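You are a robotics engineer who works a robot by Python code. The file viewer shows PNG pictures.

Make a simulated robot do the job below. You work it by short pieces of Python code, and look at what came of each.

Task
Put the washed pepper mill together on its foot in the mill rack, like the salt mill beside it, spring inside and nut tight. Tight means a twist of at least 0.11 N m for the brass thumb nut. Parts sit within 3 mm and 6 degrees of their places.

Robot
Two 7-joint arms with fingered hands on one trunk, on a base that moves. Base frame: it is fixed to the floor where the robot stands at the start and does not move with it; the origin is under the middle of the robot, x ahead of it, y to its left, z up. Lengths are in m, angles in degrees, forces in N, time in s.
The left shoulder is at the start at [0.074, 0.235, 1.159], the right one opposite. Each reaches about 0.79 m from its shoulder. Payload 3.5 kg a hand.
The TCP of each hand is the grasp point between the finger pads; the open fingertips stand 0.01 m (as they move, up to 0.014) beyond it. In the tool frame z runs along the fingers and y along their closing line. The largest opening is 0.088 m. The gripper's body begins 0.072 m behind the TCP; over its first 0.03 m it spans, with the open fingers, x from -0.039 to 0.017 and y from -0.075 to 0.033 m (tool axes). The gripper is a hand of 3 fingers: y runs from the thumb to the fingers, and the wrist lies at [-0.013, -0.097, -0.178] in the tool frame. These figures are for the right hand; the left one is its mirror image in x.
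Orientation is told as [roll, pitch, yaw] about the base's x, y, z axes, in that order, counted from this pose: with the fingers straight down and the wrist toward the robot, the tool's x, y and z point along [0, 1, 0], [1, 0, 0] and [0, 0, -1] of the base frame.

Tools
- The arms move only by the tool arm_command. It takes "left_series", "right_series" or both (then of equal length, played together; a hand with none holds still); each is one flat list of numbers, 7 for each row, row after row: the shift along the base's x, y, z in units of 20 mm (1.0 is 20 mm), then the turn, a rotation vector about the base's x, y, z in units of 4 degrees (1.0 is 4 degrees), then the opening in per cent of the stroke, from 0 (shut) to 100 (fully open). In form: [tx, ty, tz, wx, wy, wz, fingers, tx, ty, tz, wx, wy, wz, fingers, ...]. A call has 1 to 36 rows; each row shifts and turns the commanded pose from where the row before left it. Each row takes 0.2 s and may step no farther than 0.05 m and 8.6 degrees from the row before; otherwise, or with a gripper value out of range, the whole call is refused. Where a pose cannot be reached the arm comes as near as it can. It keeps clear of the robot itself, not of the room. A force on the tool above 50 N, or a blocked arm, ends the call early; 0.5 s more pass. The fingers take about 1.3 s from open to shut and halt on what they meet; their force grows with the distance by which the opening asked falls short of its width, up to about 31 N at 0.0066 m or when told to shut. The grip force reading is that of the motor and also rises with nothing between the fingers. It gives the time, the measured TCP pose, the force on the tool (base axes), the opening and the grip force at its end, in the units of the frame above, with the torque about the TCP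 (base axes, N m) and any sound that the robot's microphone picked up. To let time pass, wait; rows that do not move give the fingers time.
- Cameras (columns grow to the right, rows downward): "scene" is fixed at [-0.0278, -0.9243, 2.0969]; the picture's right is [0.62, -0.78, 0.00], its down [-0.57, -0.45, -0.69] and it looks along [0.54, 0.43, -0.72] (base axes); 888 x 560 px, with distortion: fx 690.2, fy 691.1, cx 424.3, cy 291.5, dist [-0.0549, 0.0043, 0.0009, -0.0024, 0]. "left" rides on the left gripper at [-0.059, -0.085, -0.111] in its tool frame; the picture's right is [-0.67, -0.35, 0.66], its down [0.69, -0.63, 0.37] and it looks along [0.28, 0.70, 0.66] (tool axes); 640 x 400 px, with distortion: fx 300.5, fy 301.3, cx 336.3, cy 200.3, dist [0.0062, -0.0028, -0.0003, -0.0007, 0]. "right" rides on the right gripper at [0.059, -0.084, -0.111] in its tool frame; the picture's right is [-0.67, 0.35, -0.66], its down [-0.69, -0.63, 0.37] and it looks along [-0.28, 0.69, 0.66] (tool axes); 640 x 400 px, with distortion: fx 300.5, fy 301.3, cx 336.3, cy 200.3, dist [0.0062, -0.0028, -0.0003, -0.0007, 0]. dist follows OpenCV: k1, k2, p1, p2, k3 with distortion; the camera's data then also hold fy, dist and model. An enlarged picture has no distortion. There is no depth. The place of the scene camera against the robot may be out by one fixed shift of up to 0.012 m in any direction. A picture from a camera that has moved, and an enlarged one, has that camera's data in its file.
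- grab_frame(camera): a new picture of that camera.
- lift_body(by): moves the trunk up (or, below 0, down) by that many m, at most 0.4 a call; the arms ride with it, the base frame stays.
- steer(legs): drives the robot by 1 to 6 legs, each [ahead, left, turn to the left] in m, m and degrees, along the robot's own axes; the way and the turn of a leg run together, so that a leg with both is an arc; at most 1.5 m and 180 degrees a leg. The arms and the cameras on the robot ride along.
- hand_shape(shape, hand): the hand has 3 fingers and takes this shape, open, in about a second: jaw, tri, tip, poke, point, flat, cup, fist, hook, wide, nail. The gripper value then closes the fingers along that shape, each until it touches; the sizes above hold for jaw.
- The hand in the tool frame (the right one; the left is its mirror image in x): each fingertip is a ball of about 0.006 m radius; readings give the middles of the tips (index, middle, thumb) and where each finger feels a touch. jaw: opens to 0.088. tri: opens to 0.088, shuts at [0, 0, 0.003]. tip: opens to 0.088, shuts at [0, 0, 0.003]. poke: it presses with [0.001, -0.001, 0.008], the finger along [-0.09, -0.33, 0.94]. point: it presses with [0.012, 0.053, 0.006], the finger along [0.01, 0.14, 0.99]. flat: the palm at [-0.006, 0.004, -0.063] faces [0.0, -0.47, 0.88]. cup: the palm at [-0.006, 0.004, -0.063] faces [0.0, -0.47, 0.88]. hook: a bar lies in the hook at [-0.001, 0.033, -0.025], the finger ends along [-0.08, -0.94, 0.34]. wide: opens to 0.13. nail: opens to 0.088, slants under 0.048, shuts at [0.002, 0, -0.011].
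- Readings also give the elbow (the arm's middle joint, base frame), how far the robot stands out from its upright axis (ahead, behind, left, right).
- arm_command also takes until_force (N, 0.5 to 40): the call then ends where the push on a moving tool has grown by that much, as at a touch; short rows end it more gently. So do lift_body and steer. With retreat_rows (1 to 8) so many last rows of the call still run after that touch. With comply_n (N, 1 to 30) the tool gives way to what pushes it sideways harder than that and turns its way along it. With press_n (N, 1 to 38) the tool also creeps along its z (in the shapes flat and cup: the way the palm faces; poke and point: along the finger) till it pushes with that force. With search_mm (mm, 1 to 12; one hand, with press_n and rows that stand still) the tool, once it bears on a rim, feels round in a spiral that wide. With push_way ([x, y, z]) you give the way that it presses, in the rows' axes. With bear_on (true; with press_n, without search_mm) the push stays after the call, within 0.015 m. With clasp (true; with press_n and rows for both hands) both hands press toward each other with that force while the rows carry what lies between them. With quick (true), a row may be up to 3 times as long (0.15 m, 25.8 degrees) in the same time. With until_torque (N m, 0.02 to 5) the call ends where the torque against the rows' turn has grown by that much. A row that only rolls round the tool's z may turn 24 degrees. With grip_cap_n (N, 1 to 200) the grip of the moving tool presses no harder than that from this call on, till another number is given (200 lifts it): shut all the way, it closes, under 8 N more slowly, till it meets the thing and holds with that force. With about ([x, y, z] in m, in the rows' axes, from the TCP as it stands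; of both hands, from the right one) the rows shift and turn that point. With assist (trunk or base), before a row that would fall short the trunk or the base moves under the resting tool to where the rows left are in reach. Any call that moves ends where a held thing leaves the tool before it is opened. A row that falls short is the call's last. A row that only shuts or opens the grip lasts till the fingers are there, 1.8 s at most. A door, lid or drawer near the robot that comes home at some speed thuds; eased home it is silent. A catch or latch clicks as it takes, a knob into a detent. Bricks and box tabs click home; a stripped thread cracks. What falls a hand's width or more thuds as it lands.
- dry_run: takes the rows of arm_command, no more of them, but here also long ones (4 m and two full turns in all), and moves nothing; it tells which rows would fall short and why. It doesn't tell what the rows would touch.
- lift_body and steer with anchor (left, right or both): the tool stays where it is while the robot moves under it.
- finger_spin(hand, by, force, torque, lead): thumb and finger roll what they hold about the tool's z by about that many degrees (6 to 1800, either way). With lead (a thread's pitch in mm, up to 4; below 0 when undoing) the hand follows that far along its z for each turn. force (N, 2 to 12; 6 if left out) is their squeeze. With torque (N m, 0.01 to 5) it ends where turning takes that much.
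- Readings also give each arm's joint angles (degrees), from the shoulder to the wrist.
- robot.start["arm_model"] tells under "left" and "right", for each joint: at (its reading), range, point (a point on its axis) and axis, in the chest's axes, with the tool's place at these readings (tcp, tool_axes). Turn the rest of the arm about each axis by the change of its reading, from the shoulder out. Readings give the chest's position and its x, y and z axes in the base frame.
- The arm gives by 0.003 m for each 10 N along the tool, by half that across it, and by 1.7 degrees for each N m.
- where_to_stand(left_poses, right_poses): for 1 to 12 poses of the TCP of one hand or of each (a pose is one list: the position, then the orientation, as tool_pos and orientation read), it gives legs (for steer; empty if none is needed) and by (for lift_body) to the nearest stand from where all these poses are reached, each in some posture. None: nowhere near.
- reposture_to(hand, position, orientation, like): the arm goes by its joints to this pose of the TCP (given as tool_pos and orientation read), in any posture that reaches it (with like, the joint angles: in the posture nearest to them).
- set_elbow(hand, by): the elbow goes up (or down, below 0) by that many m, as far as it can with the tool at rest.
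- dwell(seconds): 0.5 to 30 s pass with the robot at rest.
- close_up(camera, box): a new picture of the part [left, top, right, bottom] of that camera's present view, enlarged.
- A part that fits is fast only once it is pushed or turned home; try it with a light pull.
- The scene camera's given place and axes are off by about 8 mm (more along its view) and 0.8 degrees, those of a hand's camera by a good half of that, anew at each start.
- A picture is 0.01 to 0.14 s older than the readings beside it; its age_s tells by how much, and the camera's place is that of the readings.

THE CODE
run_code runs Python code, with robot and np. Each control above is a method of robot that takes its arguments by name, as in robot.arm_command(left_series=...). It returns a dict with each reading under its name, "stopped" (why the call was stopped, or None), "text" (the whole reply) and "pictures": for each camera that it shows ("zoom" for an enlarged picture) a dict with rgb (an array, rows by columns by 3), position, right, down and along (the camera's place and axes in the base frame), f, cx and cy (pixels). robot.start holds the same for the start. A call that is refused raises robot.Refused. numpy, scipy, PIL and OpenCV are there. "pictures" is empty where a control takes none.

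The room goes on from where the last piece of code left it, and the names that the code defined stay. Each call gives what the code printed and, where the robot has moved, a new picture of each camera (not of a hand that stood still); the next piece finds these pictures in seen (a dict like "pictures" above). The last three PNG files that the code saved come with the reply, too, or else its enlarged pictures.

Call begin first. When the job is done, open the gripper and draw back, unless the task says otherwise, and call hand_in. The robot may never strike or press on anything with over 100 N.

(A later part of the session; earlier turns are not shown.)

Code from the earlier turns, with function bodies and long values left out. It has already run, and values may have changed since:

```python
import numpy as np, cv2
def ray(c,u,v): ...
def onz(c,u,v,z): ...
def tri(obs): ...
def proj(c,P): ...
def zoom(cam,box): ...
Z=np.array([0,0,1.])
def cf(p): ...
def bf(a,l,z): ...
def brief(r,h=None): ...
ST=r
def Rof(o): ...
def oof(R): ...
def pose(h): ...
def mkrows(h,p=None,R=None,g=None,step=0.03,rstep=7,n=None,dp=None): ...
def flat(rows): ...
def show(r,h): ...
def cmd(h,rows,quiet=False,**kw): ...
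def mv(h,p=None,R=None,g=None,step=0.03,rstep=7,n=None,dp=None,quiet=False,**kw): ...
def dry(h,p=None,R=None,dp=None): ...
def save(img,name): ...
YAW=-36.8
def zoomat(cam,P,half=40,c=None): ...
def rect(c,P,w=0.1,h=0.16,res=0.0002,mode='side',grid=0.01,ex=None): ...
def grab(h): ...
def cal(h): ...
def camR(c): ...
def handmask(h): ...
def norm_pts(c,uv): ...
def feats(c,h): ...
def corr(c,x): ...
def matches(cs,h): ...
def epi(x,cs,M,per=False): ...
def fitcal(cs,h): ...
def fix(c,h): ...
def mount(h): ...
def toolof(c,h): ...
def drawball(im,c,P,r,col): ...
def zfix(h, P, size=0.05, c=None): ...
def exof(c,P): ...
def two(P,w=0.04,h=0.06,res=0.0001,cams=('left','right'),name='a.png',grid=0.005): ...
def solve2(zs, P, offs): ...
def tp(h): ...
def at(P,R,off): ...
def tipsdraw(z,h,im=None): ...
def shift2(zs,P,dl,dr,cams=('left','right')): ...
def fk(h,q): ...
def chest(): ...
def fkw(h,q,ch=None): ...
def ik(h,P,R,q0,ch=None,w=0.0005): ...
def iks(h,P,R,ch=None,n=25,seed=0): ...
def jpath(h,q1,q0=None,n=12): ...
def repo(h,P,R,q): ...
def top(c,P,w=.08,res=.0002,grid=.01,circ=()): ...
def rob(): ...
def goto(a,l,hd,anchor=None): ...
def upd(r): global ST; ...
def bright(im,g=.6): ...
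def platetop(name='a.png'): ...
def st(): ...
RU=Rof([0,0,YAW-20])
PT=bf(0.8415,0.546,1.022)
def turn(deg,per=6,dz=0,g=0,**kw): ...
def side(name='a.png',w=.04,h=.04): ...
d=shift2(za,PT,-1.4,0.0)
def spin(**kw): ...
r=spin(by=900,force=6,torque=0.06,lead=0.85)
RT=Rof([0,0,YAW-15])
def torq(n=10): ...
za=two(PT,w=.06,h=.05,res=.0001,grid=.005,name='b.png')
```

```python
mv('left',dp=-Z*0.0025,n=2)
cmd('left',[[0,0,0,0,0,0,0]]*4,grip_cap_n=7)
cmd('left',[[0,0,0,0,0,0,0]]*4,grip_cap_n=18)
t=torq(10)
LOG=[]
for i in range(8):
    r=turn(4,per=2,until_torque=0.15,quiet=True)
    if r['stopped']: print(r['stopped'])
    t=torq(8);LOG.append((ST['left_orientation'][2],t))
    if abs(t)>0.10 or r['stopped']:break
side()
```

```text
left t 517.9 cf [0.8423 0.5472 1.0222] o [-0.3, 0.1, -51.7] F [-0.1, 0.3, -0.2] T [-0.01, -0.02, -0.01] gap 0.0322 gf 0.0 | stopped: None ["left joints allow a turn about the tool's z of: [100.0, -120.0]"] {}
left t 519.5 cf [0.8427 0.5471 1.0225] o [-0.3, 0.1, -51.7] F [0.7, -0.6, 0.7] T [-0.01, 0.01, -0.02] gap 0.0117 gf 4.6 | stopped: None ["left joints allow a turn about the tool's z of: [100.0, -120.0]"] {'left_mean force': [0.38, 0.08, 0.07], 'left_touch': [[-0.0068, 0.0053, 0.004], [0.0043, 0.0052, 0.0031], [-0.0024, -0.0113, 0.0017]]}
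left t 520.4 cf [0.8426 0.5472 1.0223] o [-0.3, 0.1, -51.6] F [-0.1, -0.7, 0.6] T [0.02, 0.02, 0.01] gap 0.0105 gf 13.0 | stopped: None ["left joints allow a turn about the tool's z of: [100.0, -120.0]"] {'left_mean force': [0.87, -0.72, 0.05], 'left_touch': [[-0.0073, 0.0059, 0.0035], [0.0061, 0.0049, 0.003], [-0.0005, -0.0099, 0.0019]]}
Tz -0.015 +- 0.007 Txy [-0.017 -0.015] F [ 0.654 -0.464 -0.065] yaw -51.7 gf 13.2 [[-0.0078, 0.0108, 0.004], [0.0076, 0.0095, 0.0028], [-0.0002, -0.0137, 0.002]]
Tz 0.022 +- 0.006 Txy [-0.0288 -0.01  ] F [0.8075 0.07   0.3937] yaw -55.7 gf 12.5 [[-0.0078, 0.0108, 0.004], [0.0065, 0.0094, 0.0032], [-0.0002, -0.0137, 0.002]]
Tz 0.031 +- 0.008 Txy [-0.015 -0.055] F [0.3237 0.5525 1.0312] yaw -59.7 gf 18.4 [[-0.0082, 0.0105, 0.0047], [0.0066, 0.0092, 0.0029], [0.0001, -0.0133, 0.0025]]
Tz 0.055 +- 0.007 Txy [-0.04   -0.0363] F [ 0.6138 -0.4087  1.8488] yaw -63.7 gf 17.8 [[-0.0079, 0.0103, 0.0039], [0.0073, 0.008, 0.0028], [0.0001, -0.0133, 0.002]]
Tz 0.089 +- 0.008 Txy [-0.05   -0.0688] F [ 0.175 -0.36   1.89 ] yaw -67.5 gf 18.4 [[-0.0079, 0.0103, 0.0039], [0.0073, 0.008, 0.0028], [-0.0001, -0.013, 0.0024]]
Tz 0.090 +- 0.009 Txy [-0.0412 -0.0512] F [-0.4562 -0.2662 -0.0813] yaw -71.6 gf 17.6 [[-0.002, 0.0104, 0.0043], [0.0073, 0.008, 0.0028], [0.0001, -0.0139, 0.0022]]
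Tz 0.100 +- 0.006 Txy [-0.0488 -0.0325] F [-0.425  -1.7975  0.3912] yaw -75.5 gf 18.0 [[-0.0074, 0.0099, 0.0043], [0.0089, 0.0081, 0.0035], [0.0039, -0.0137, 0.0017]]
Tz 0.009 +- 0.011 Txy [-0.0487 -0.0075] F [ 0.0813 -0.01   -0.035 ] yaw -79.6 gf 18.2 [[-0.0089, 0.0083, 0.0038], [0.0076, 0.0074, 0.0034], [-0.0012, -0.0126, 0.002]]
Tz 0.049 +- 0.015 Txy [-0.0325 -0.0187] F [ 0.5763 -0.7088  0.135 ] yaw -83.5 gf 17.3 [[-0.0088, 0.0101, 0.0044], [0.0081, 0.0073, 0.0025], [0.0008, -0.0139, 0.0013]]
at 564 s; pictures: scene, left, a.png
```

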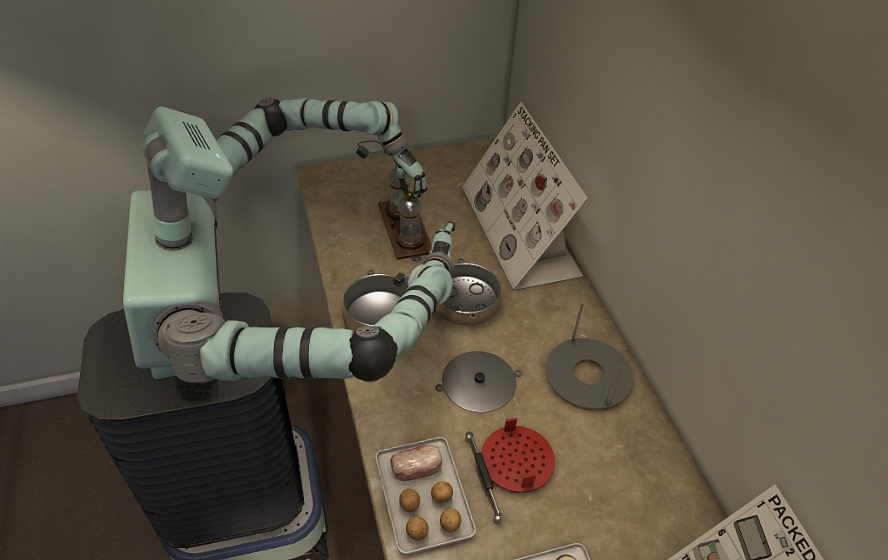

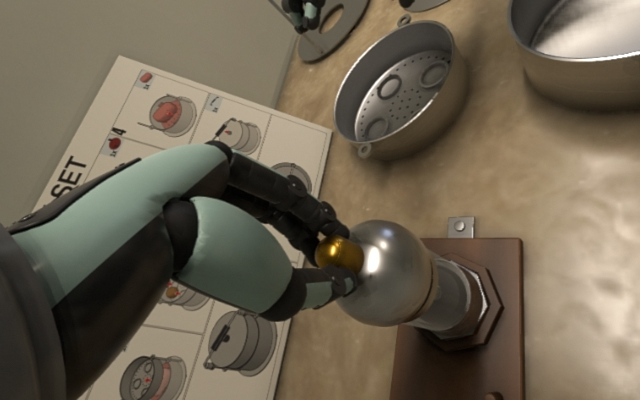

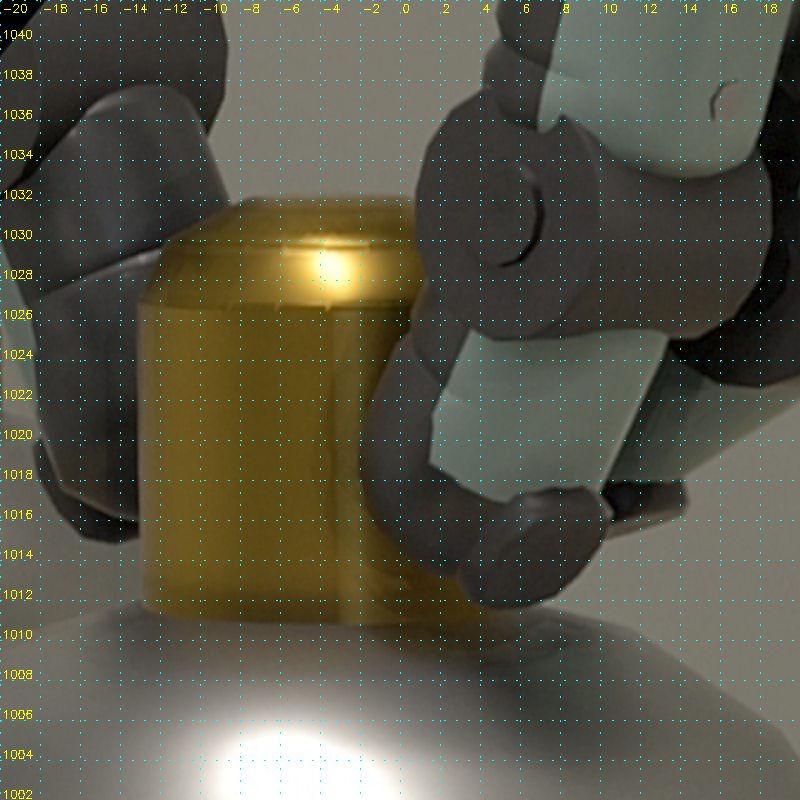

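```python
print([k for k in ST.keys()])
zf=zfix('right',bf(0.8415,0.546,0.95),.2);i1=rect(zf,bf(0.8415,0.546,0.95),.11,.19,.00022)
r=cmd('left',[[0,0,0,0,0,0,38]]*2);print(r['text'][-400:])
zf=zfix('right',bf(0.8415,0.546,0.95),.2);i2=rect(zf,bf(0.8415,0.546,0.95),.11,.19,.00022)
save(np.hstack([i1,i2]),'b.png')
zt=zfix('left',bf(0.8415,0.546,0.885),.12);save(top(zt,bf(0.8415,0.546,0.885),w=.11,res=.00016),'c.png')
side()
```

```text
['stopped', 'text', 'time_s', 'left_tool_pos', 'left_orientation', 'left_ft_force', 'left_wrist_torque', 'left_finger_gap', 'left_grasp_force', 'left_shape', 'left_fingertips', 'left_joint angles', 'left_elbow', 'right_tool_pos', 'right_orientation', 'right_ft_force', 'right_wrist_torque', 'right_finger_gap', 'right_grasp_force', 'right_shape', 'right_fingertips', 'right_joint angles', 'right_elbow', 'trunk travel left (down, up)', 'robot x, y, heading', 'stands out', 'chest position', 'chest axes', 'pictures', "left joints allow a turn about the tool's z of", "right joints allow a turn about the tool's z of", 'left hand out of reach, approached as far as the arm can', 'stopped in row 4 (left hand)', 'right hand out of reach, approached as far as the arm can', 'stopped in row 15 (left hand)', 'stopped in row 8 (left hand)', 'stopped in row 20 (left hand)', 'stopped in row 23 (left hand)', 'stopped in row 18 (left hand)', 'fingers rolled', 'strokes', 'left_mean force', 'left_touch', 'right_mean force']
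left t 566.0 cf [0.8423 0.5468 1.0228] o [0.0, -0.3, -83.8] F [0.0, -0.3, 0.1] T [0.0, 0.01, 0.0] gap 0.0335 gf 0.0 | stopped: None ["left joints allow a turn about the tool's z of: [70.0, -150.0]"] {'left_mean force': [0.48, -0.32, 0.25]}
 -94.2, 86.6, -101.6, -7.6, -156.9]
right_elbow: [0.4775, -0.414, 1.1827]
left joints allow a turn about the tool's z of: [70.0, -150.0]
trunk travel left (down, up): [-0.22, 0.235]
robot x, y, heading: [0.3899, 0.0724, -36.8]
stands out: [0.643, 0.253, 0.54, 0.408]
chest position: [0.403, 0.061, 1.1423]
chest axes: [[0.7922, -0.5916, -0.1501], [0.5982, 0.8013, -0.0008], [0.1208, -0.0891, 0.9887]]
at 566 s; pictures: scene, left, b.png, c.png, a.png
```

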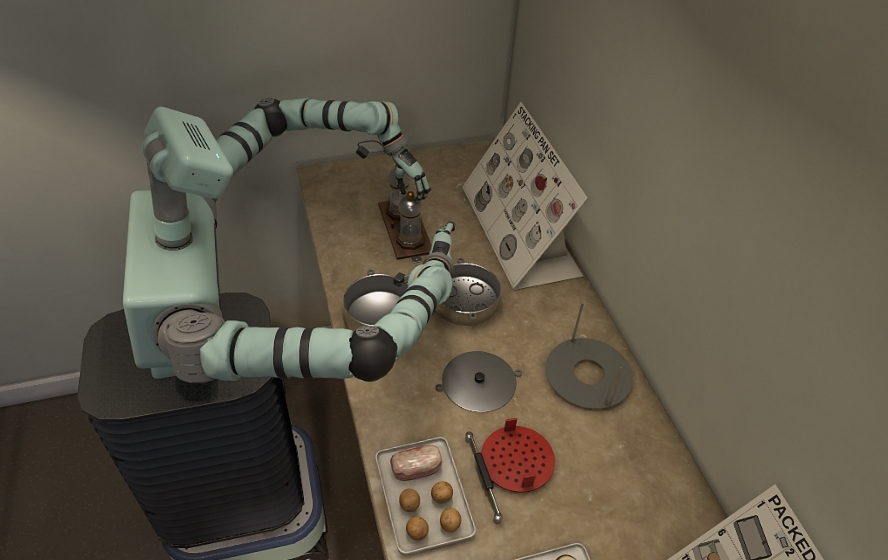

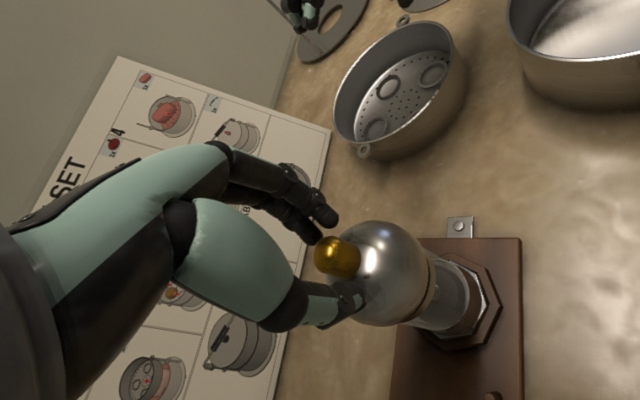

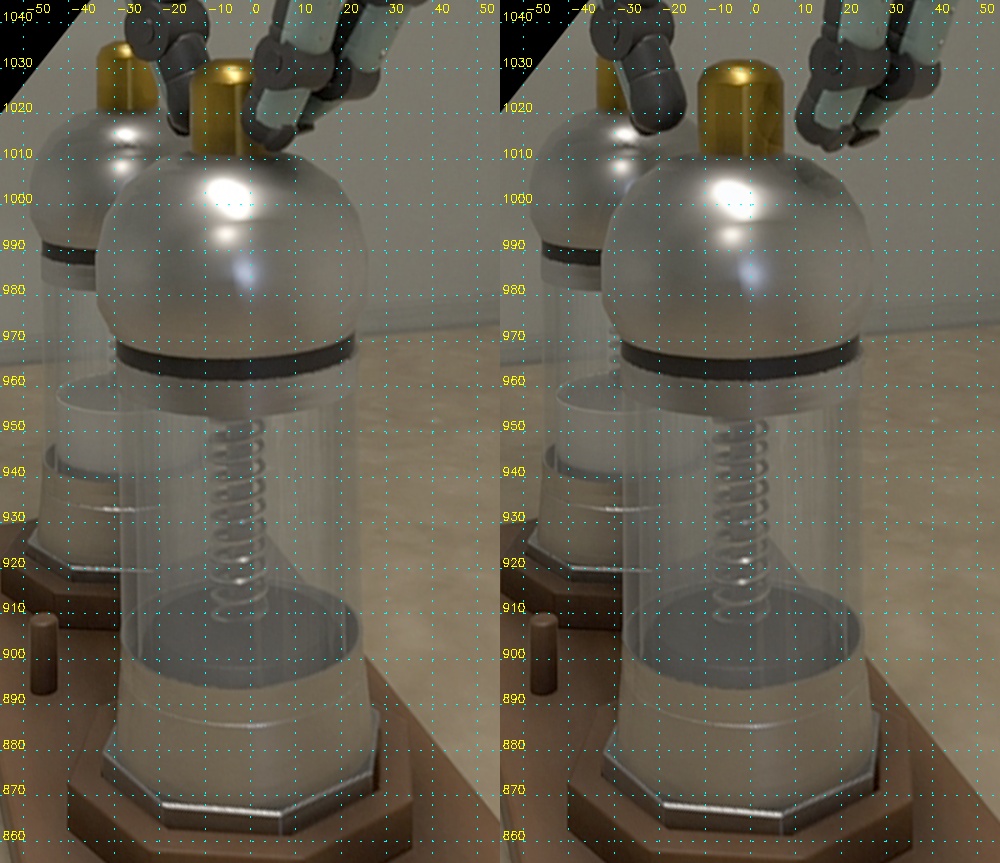

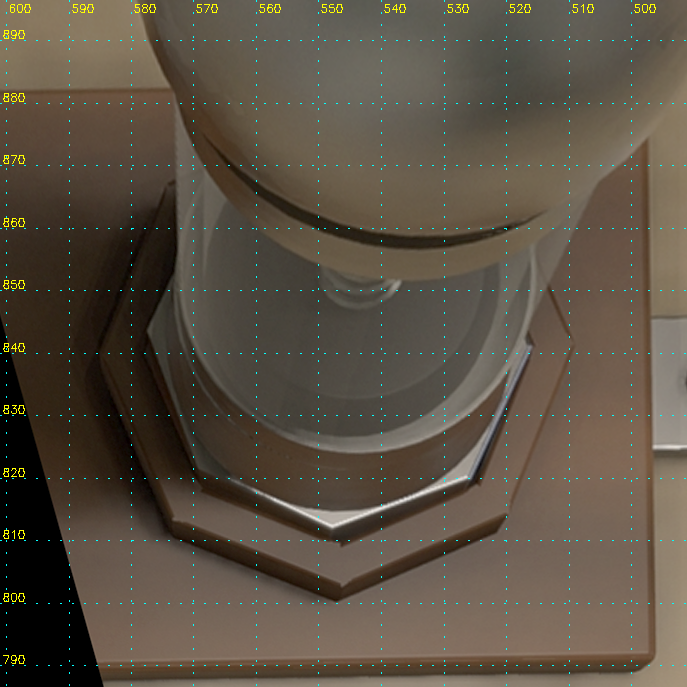

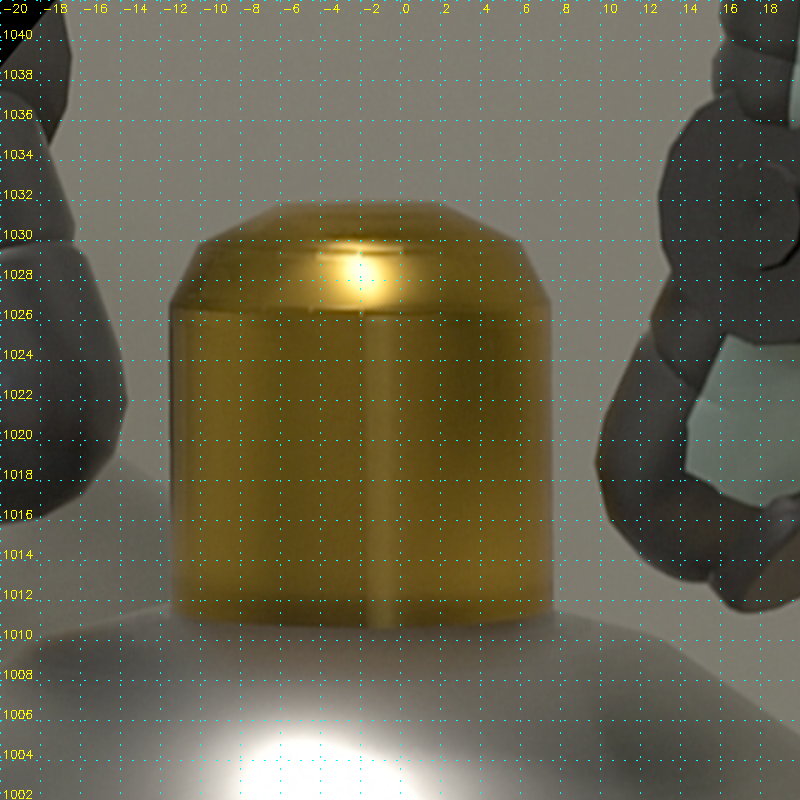

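```python
RT=Rof([0,0,YAW-10])
mv('left',bf(0.8418,0.5463,1.0235),RT,rstep=6)
cmd('left',[[0,0,0,0,0,0,0]]*4,grip_cap_n=7)
cmd('left',[[0,0,0,0,0,0,0]]*5,grip_cap_n=30)
print(ST['left_fingertips'])
r=turn(45,per=2,until_torque=0.15)
t=torq(6)
side()
```

```text
left t 567.8 cf [0.8431 0.5473 1.0228] o [-0.3, -0.1, -46.8] F [-0.5, 0.4, -0.6] T [-0.01, 0.03, 0.04] gap 0.0335 gf 0.1 | stopped: None ["left joints allow a turn about the tool's z of: [100.0, -120.0]"] {}
left t 569.8 cf [0.8434 0.5474 1.0228] o [-0.3, 0.1, -47.0] F [0.7, 0.6, -0.4] T [-0.04, 0.03, -0.01] gap 0.0088 gf 4.7 | stopped: None ["left joints allow a turn about the tool's z of: [100.0, -120.0]"] {'left_mean force': [0.26, 0.1, -0.06], 'left_touch': [[-0.0055, 0.0073, 0.0042], [0.0046, 0.0064, 0.0041], [0.0007, -0.0098, 0.0024]]}
left t 570.9 cf [0.8431 0.5473 1.0226] o [-0.3, 0.0, -47.0] F [-0.1, -1.4, -0.8] T [-0.06, -0.05, -0.02] gap 0.0068 gf 21.1 | stopped: None ["left joints allow a turn about the tool's z of: [100.0, -120.0]"] {'left_mean force': [0.51, -0.05, 0.17], 'left_touch': [[-0.0064, 0.0071, 0.0036], [0.0046, 0.0067, 0.0075], [-0.0001, -0.0102, 0.0016]]}
[[-0.0073, 0.0089, 0.0043], [0.0078, 0.0082, 0.0037], [0.0, -0.0131, 0.0026]]
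left t 577.7 cf [0.8428 0.5453 1.0234] o [0.2, -0.3, -85.5] F [-1.5, 1.4, 0.3] T [-0.18, -0.19, 0.19] gap 0.0066 gf 29.8 | stopped: stopped in row 21 (left hand): the torque grew by the amount asked; the commanded pose is now the measured one ["left joints allow a turn about the tool's z of: [60.0, -160.0]", 'stopped in row 21 (left hand): the torque grew by the amount asked; the commanded pose is now the measured one'] {'left_touch': [[-0.0051, 0.0063, 0.0025], [0.0057, 0.0072, 0.0077], [0.0036, -0.0091, 0.0023]]}
Tz 0.015 +- 0.011 Txy [0.0033 0.0033] F [-0.6    -0.3833  0.0233] yaw -85.7 gf 30.0 [[-0.0022, -0.0129, -0.004], [0.0069, -0.0013, 0.003], [0.0122, 0.0095, -0.0055]]
at 581 s; pictures: scene, left, a.png
```

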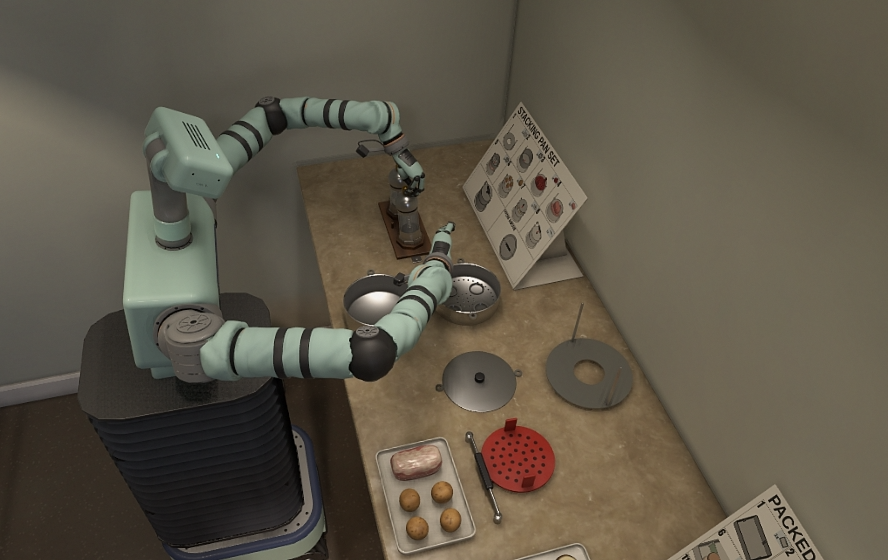

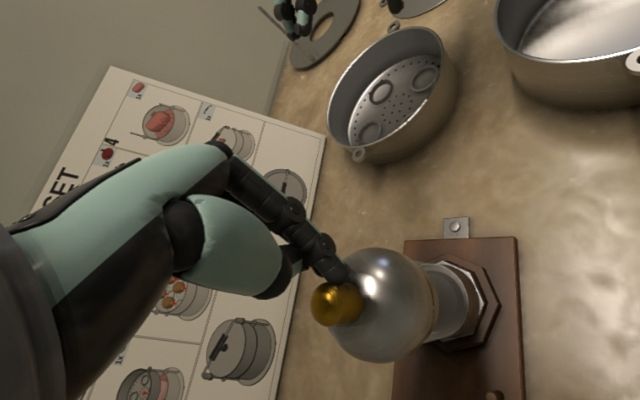

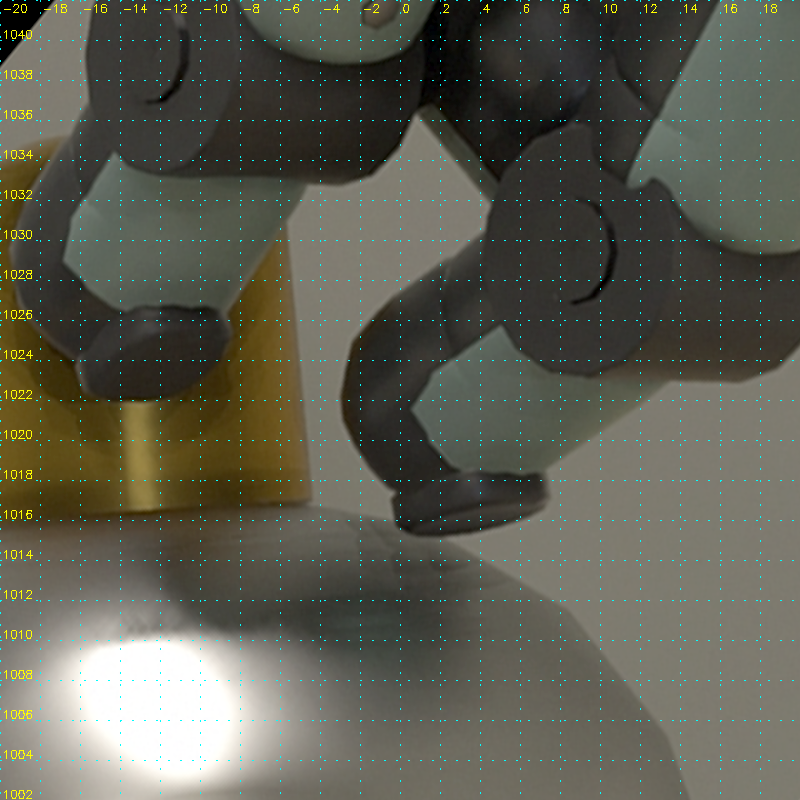

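```python
Pm=bf(0.8415,0.546,0.96)
zf=zfix('right',Pm,.24);i1=rect(zf,Pm,.14,.22,.00028)
zl=zfix('left',Pm,.3);i2=rect(zl,Pm,.14,.22,.00028)
save(np.hstack([i2,i1]),'b.png')
zs=zoom('scene',[365,150,455,260]);save(bright(zs['rgb'],.8),'a.png')
print(cf(exof(zl,Pm)),cf(exof(zf,Pm)));print(ST['text'])
```

```text
[-0.2322 -0.9727  0.    ] [ 0.963  -0.2694  0.    ]
time_s: 580.8
left_tool_pos: [1.0015, -0.0679, 1.0232]
left_orientation: [0.1, 0.0, -85.7]
left_ft_force: [-0.6, -0.5, 0.4]
left_mean force: [-0.45, -0.35, 0.18]
left_wrist_torque: [-0.02, -0.02, 0.0]
left_finger_gap: 0.0001
left_grasp_force: 30.0
left_shape: tri
left_fingertips: [[-0.0022, -0.0129, -0.004], [0.0069, -0.0013, 0.003], [0.0122, 0.0095, -0.0055]]
left_touch: [[0.0011, -0.016, -0.005], -, -]
left_joint angles: [75.5, 73.1, -53.0, 89.9, 122.5, -73.9, 3.4]
left_elbow: [0.8847, 0.2914, 1.1627]
right_tool_pos: [0.9062, -0.2485, 1.0172]
right_orientation: [-0.2, -39.8, 25.1]
right_ft_force: [0.5, -0.6, -0.4]
right_mean force: [-0.09, 0.04, 0.39]
right_wrist_torque: [0.01, -0.01, 0.0]
right_finger_gap: 0.0877
right_grasp_force: 0.0
right_shape: jaw
right_fingertips: [[0.0048, 0.0492, 0.0019], [-0.0091, 0.0498, 0.004], [0.0002, -0.0498, 0.0013]]
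right_joint angles: [97.8, 45.4, -94.3, 86.6, -101.4, -7.7, -157.0]
right_elbow: [0.4761, -0.4148, 1.184]
trunk travel left (down, up): [-0.219, 0.235]
robot x, y, heading: [0.3899, 0.0724, -36.8]
stands out: [0.643, 0.253, 0.538, 0.408]
chest position: [0.4025, 0.0592, 1.1421]
chest axes: [[0.7922, -0.5915, -0.1502], [0.5982, 0.8013, -0.0007], [0.1208, -0.0893, 0.9887]]
at 581 s; pictures: b.png, a.png
```

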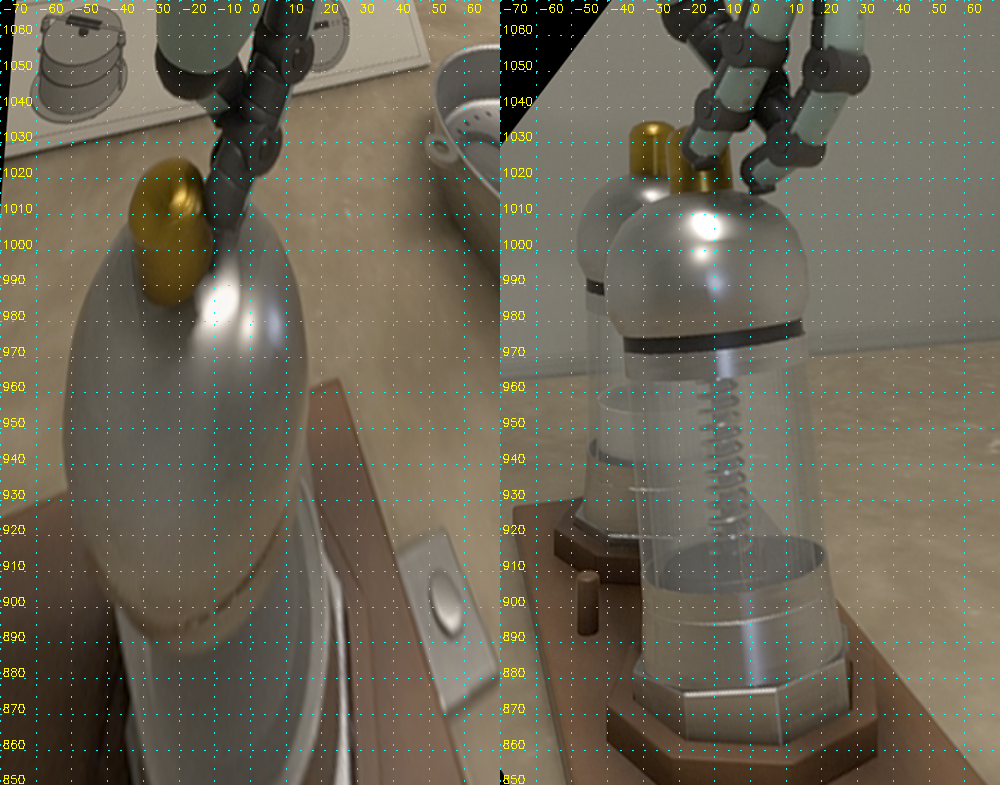

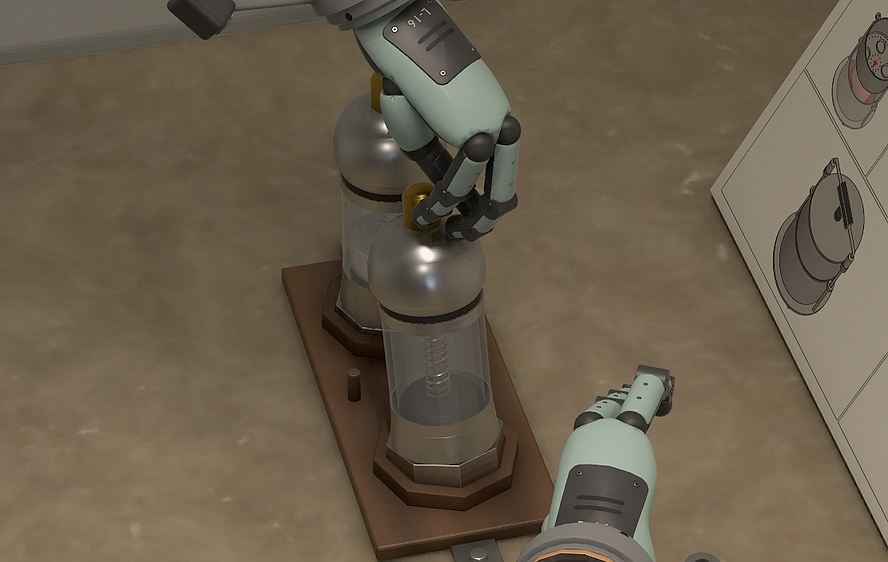

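```python
dv=bf(0.25,-0.97,0)
mv('left',dp=dv*0.014,step=.001);print(ST['left_fingertips'])
zf=zfix('right',Pm,.24);i1=rect(zf,Pm,.14,.22,.00028)
zl=zfix('left',Pm,.3);i2=rect(zl,Pm,.14,.22,.00028)
save(np.hstack([i2,i1]),'b.png')
```

```text
left t 584.1 cf [0.8453 0.5321 1.0229] o [0.1, 0.0, -85.7] F [-0.2, -0.6, -0.3] T [-0.01, 0.0, -0.01] gap 0.0001 gf 29.9 | stopped: None ["left joints allow a turn about the tool's z of: [70.0, -150.0]"] {'left_touch': [[0.0027, -0.0156, -0.0035], None, None]}
[[-0.0022, -0.0129, -0.004], [0.0069, -0.0013, 0.003], [0.0122, 0.0095, -0.0055]]
at 584 s; pictures: scene, left, b.png
```

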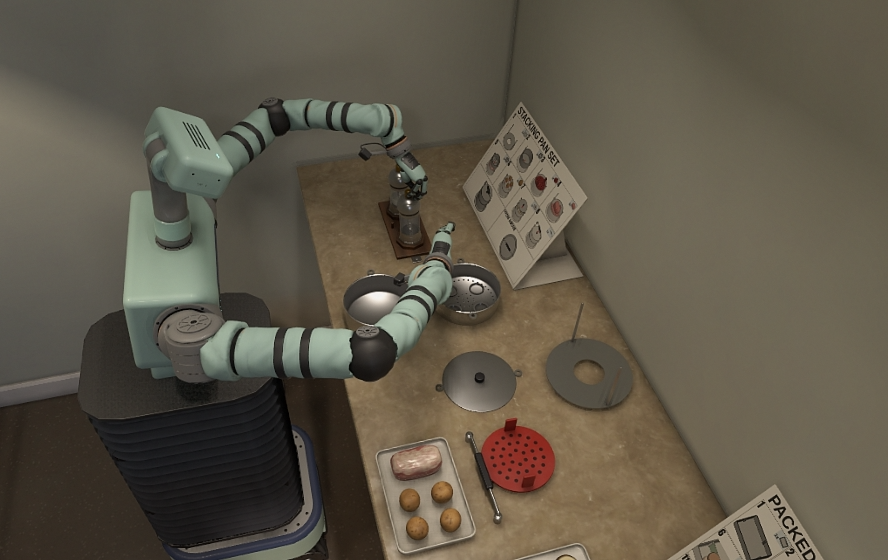

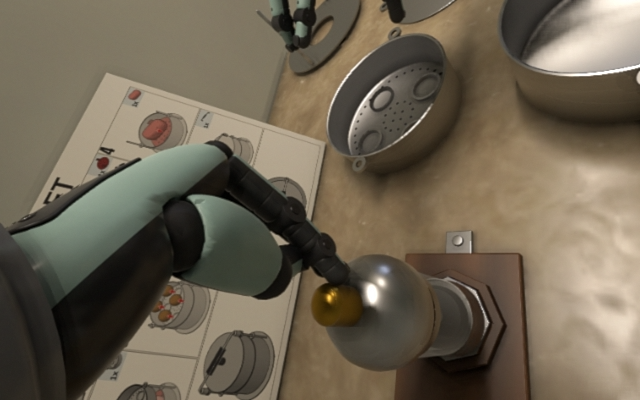

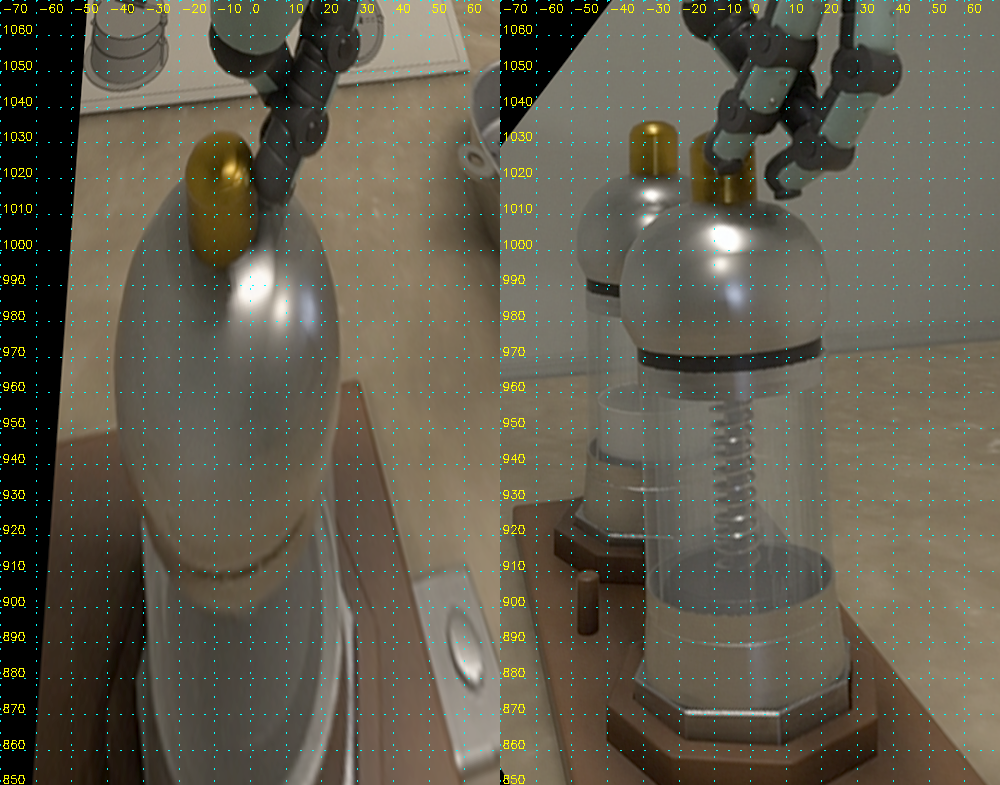

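```python
mv('left',dp=dv*0.02,step=.001)
mv('left',dp=Z*0.045+dv*0.005,step=.006)
cmd('left',[[0,0,0,0,0,0,60]]*2,grip_cap_n=200);print(ST['left_fingertips'])
zf=zfix('right',Pm,.24);i1=rect(zf,Pm,.14,.22,.00028)
zl=zfix('left',Pm,.3);i2=rect(zl,Pm,.14,.22,.00028)
save(np.hstack([i2,i1]),'b.png')
side()
```

```text
left t 588.4 cf [0.85   0.5128 1.0239] o [0.1, 0.0, -85.7] F [-0.2, 0.3, -0.5] T [0.01, -0.02, 0.01] gap 0.0001 gf 30.0 | stopped: None ["left joints allow a turn about the tool's z of: [70.0, -150.0]"] {}
left t 590.3 cf [0.8511 0.5083 1.0674] o [0.1, 0.0, -85.7] F [-0.8, 0.3, -0.3] T [0.02, -0.01, -0.01] gap 0.0001 gf 30.3 | stopped: None ["left joints allow a turn about the tool's z of: [60.0, -150.0]"] {}
left t 591.9 cf [0.8512 0.5084 1.0671] o [0.1, 0.0, -85.7] F [0.4, 0.2, 0.0] T [0.01, 0.03, 0.03] gap 0.0515 gf 0.1 | stopped: None ["left joints allow a turn about the tool's z of: [60.0, -150.0]"] {'left_mean force': [-0.17, -0.03, -0.07]}
[[-0.0077, 0.0317, 0.0033], [0.0071, 0.0325, 0.0033], [0.0003, -0.0329, 0.0017]]
at 592 s; pictures: scene, left, b.png, a.png
```

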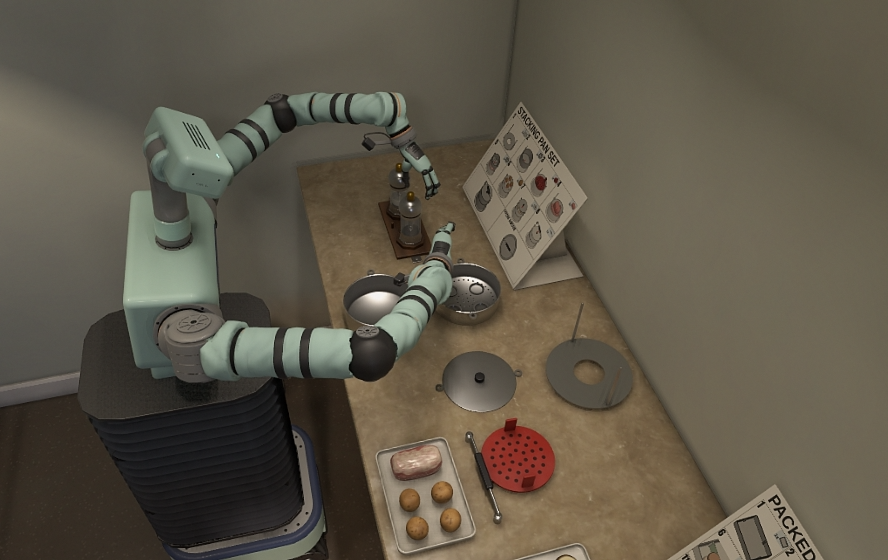

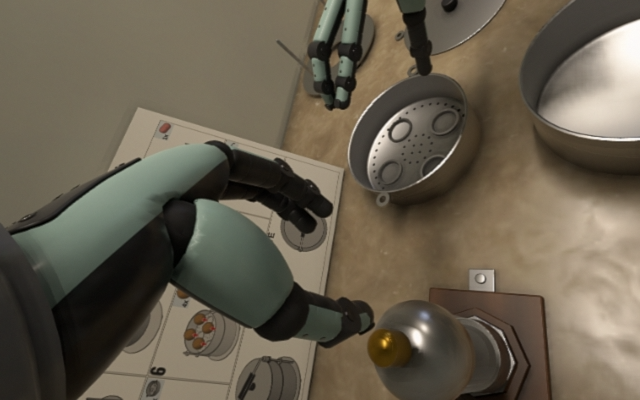

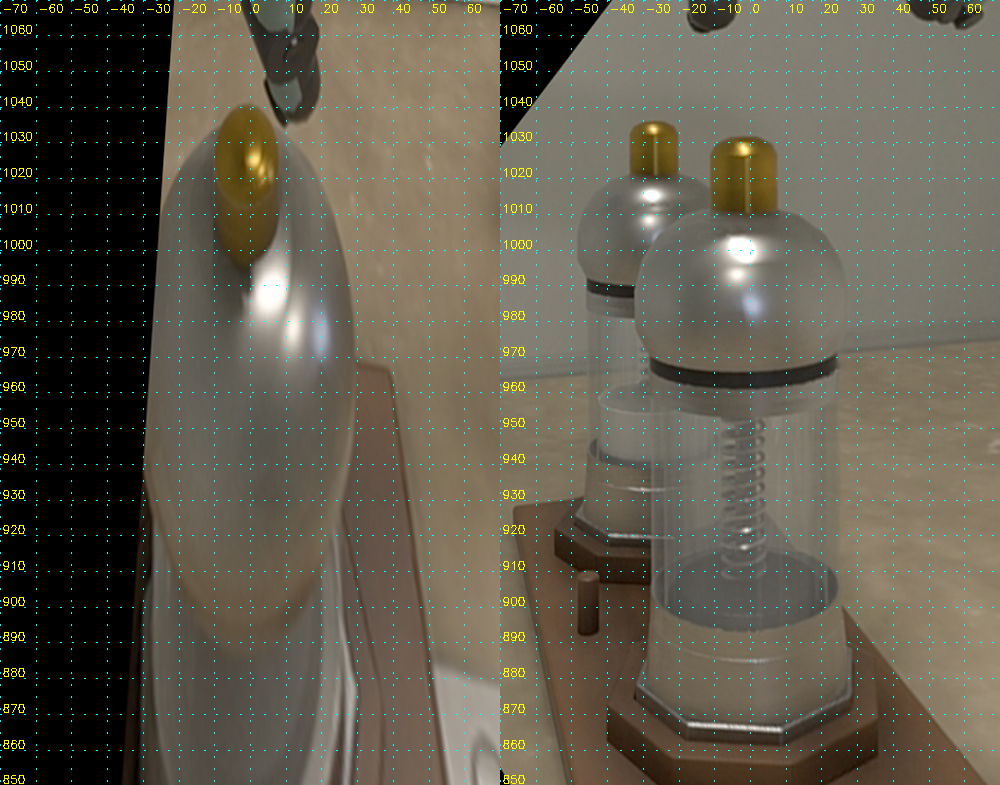

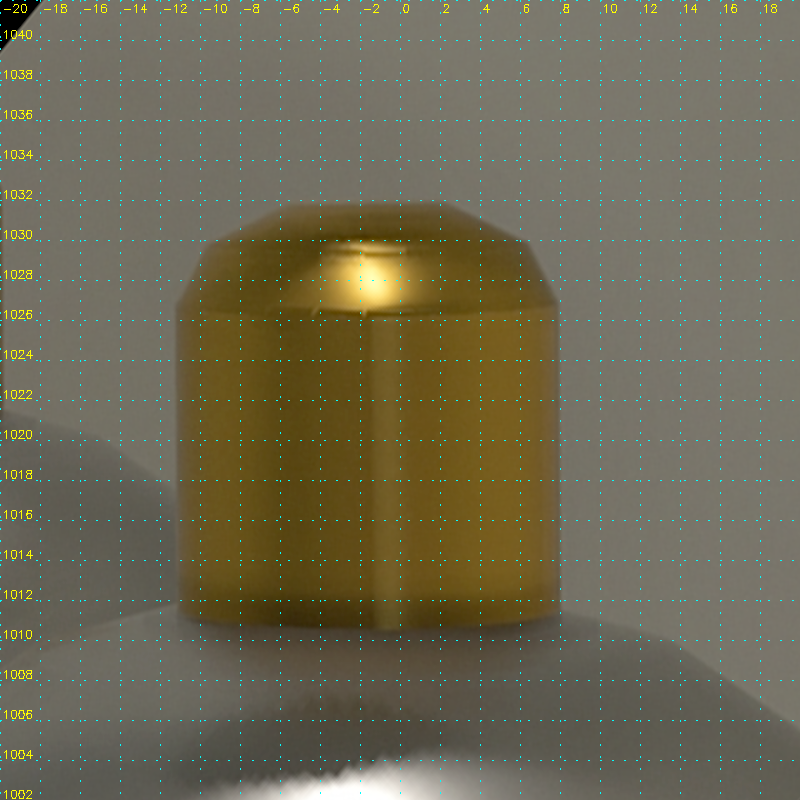

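```python
upd(robot.hand_shape(shape='tip',hand='left'))
mv('left',bf(0.8412,0.5463,1.065),RU,g=36,step=.01,rstep=6)
mv('left',bf(0.8412,0.5463,1.0235),RU,step=.005,until_force=2.5)
cmd('left',[[0,0,0,0,0,0,28]]*2)
p,R=tp('left');print(cf(p),ST['left_fingertips'])
za=two(PT,w=.05,h=.05,res=.00009,grid=.005,name='b.png')
for k in('left','right'):
    print(k,'tcp lateral',round(float((p-PT)@exof(za[k],PT))*1000,1))
zl=za['left'];save(tipsdraw(zl,'left'),'a.png')
```

```text
left t 594.3 cf [0.8409 0.5458 1.066 ] o [-0.1, 0.3, -56.8] F [0.1, -0.3, -0.7] T [-0.01, 0.01, 0.01] gap 0.026 gf 0.1 | stopped: None ["left joints allow a turn about the tool's z of: [80.0, -120.0]"] {}
left t 596.5 cf [0.8413 0.5457 1.023 ] o [-0.1, -0.2, -57.0] F [0.0, -1.1, 0.2] T [0.0, -0.01, -0.01] gap 0.0311 gf 0.0 | stopped: None ["left joints allow a turn about the tool's z of: [90.0, -130.0]"] {}
left t 597.6 cf [0.8413 0.5457 1.0232] o [-0.1, -0.2, -57.0] F [-0.7, -0.1, -0.6] T [0.01, 0.0, 0.03] gap 0.0234 gf 0.1 | stopped: None ["left joints allow a turn about the tool's z of: [90.0, -130.0]"] {'left_mean force': [0.1, 0.06, 0.01]}
[0.8437 0.5459 1.0237] [[0.0002, 0.0185, 0.0042], [0.0068, -0.0033, -0.0386], [0.0005, -0.0184, 0.0031]]
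left ex(cf) [ 0.2703 -0.9628] elev 45.7 dist 0.153
right ex(cf) [ 0.9631 -0.2692] elev 4.4 dist 0.303
left tcp lateral 0.7
right tcp lateral 2.1
at 598 s; pictures: scene, left, b.png, a.png
```

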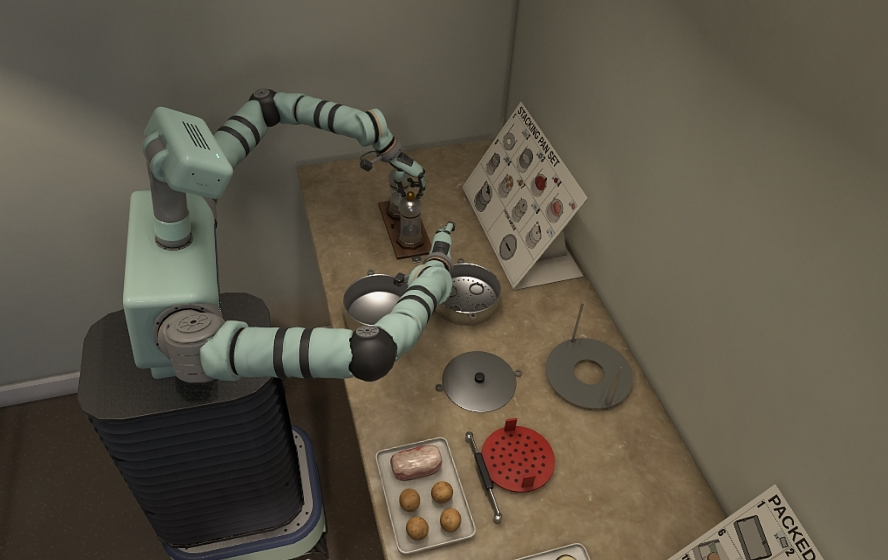

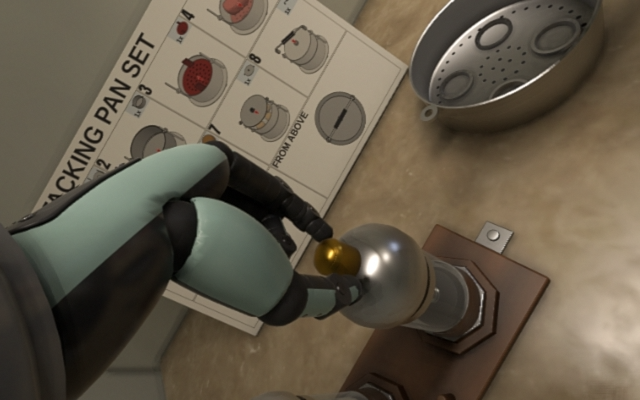

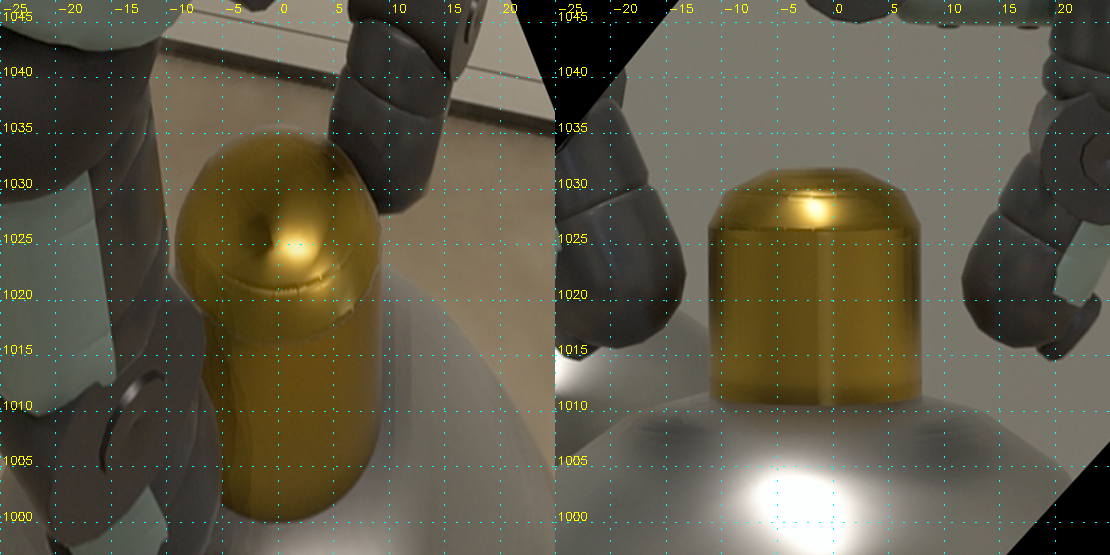

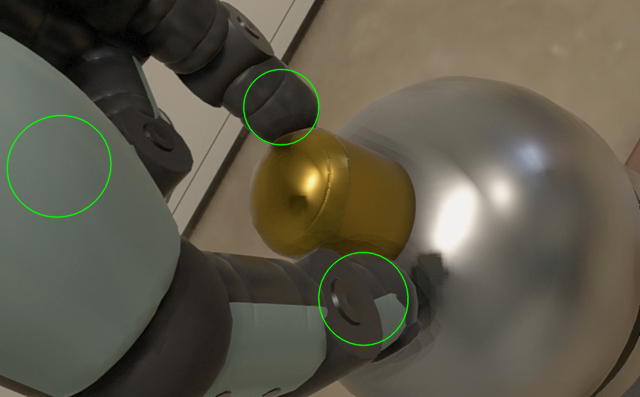

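```python
d=shift2(za,PT,-0.5,-0.8)
mv('left',dp=d,n=1)
r=spin(by=45,force=12,torque=0.15,lead=0.85)
print(r['text'][-300:])
zf=zfix('right',Pm,.24);i1=rect(zf,Pm,.14,.22,.00028)
zl=zfix('left',Pm,.3);i2=rect(zl,Pm,.14,.22,.00028)
save(np.hstack([i2,i1]),'b.png')
side()
```

```text
shift cf mm [-0.7439  0.3105  0.    ]
left t 598.1 cf [0.8412 0.5465 1.0249] o [-0.1, -0.3, -57.1] F [0.9, -0.2, 0.5] T [-0.04, -0.01, 0.01] gap 0.0235 gf 0.0 | stopped: None ["left joints allow a turn about the tool's z of: [90.0, -130.0]"] {}
left t 605.4 cf [0.8412 0.5459 1.0246] o [-0.1, -0.3, -57.1] F [0.5, -0.1, -0.1] T [0.02, -0.02, 0.0] gap 0.025 gf 0.1 | stopped: None ['fingers rolled: 101.0', 'strokes: 2'] {'left_mean force': [0.66, -0.19, 0.08]}
[[-0.0013, 0.016, 0.0022], [0.0075, -0.0012, -0.0422], [0.0009, -0.0187, 0.002]]
trunk travel left (down, up): [-0.219, 0.235]
robot x, y, heading: [0.3899, 0.0724, -36.8]
stands out: [0.643, 0.253, 0.545, 0.408]
chest position: [0.4028, 0.0588, 1.1422]
chest axes: [[0.7922, -0.5916, -0.1502], [0.5982, 0.8013, -0.0008], [0.1208, -0.0892, 0.9887]]
fingers rolled: 101.0
strokes: 2
at 605 s; pictures: scene, b.png, a.png
```

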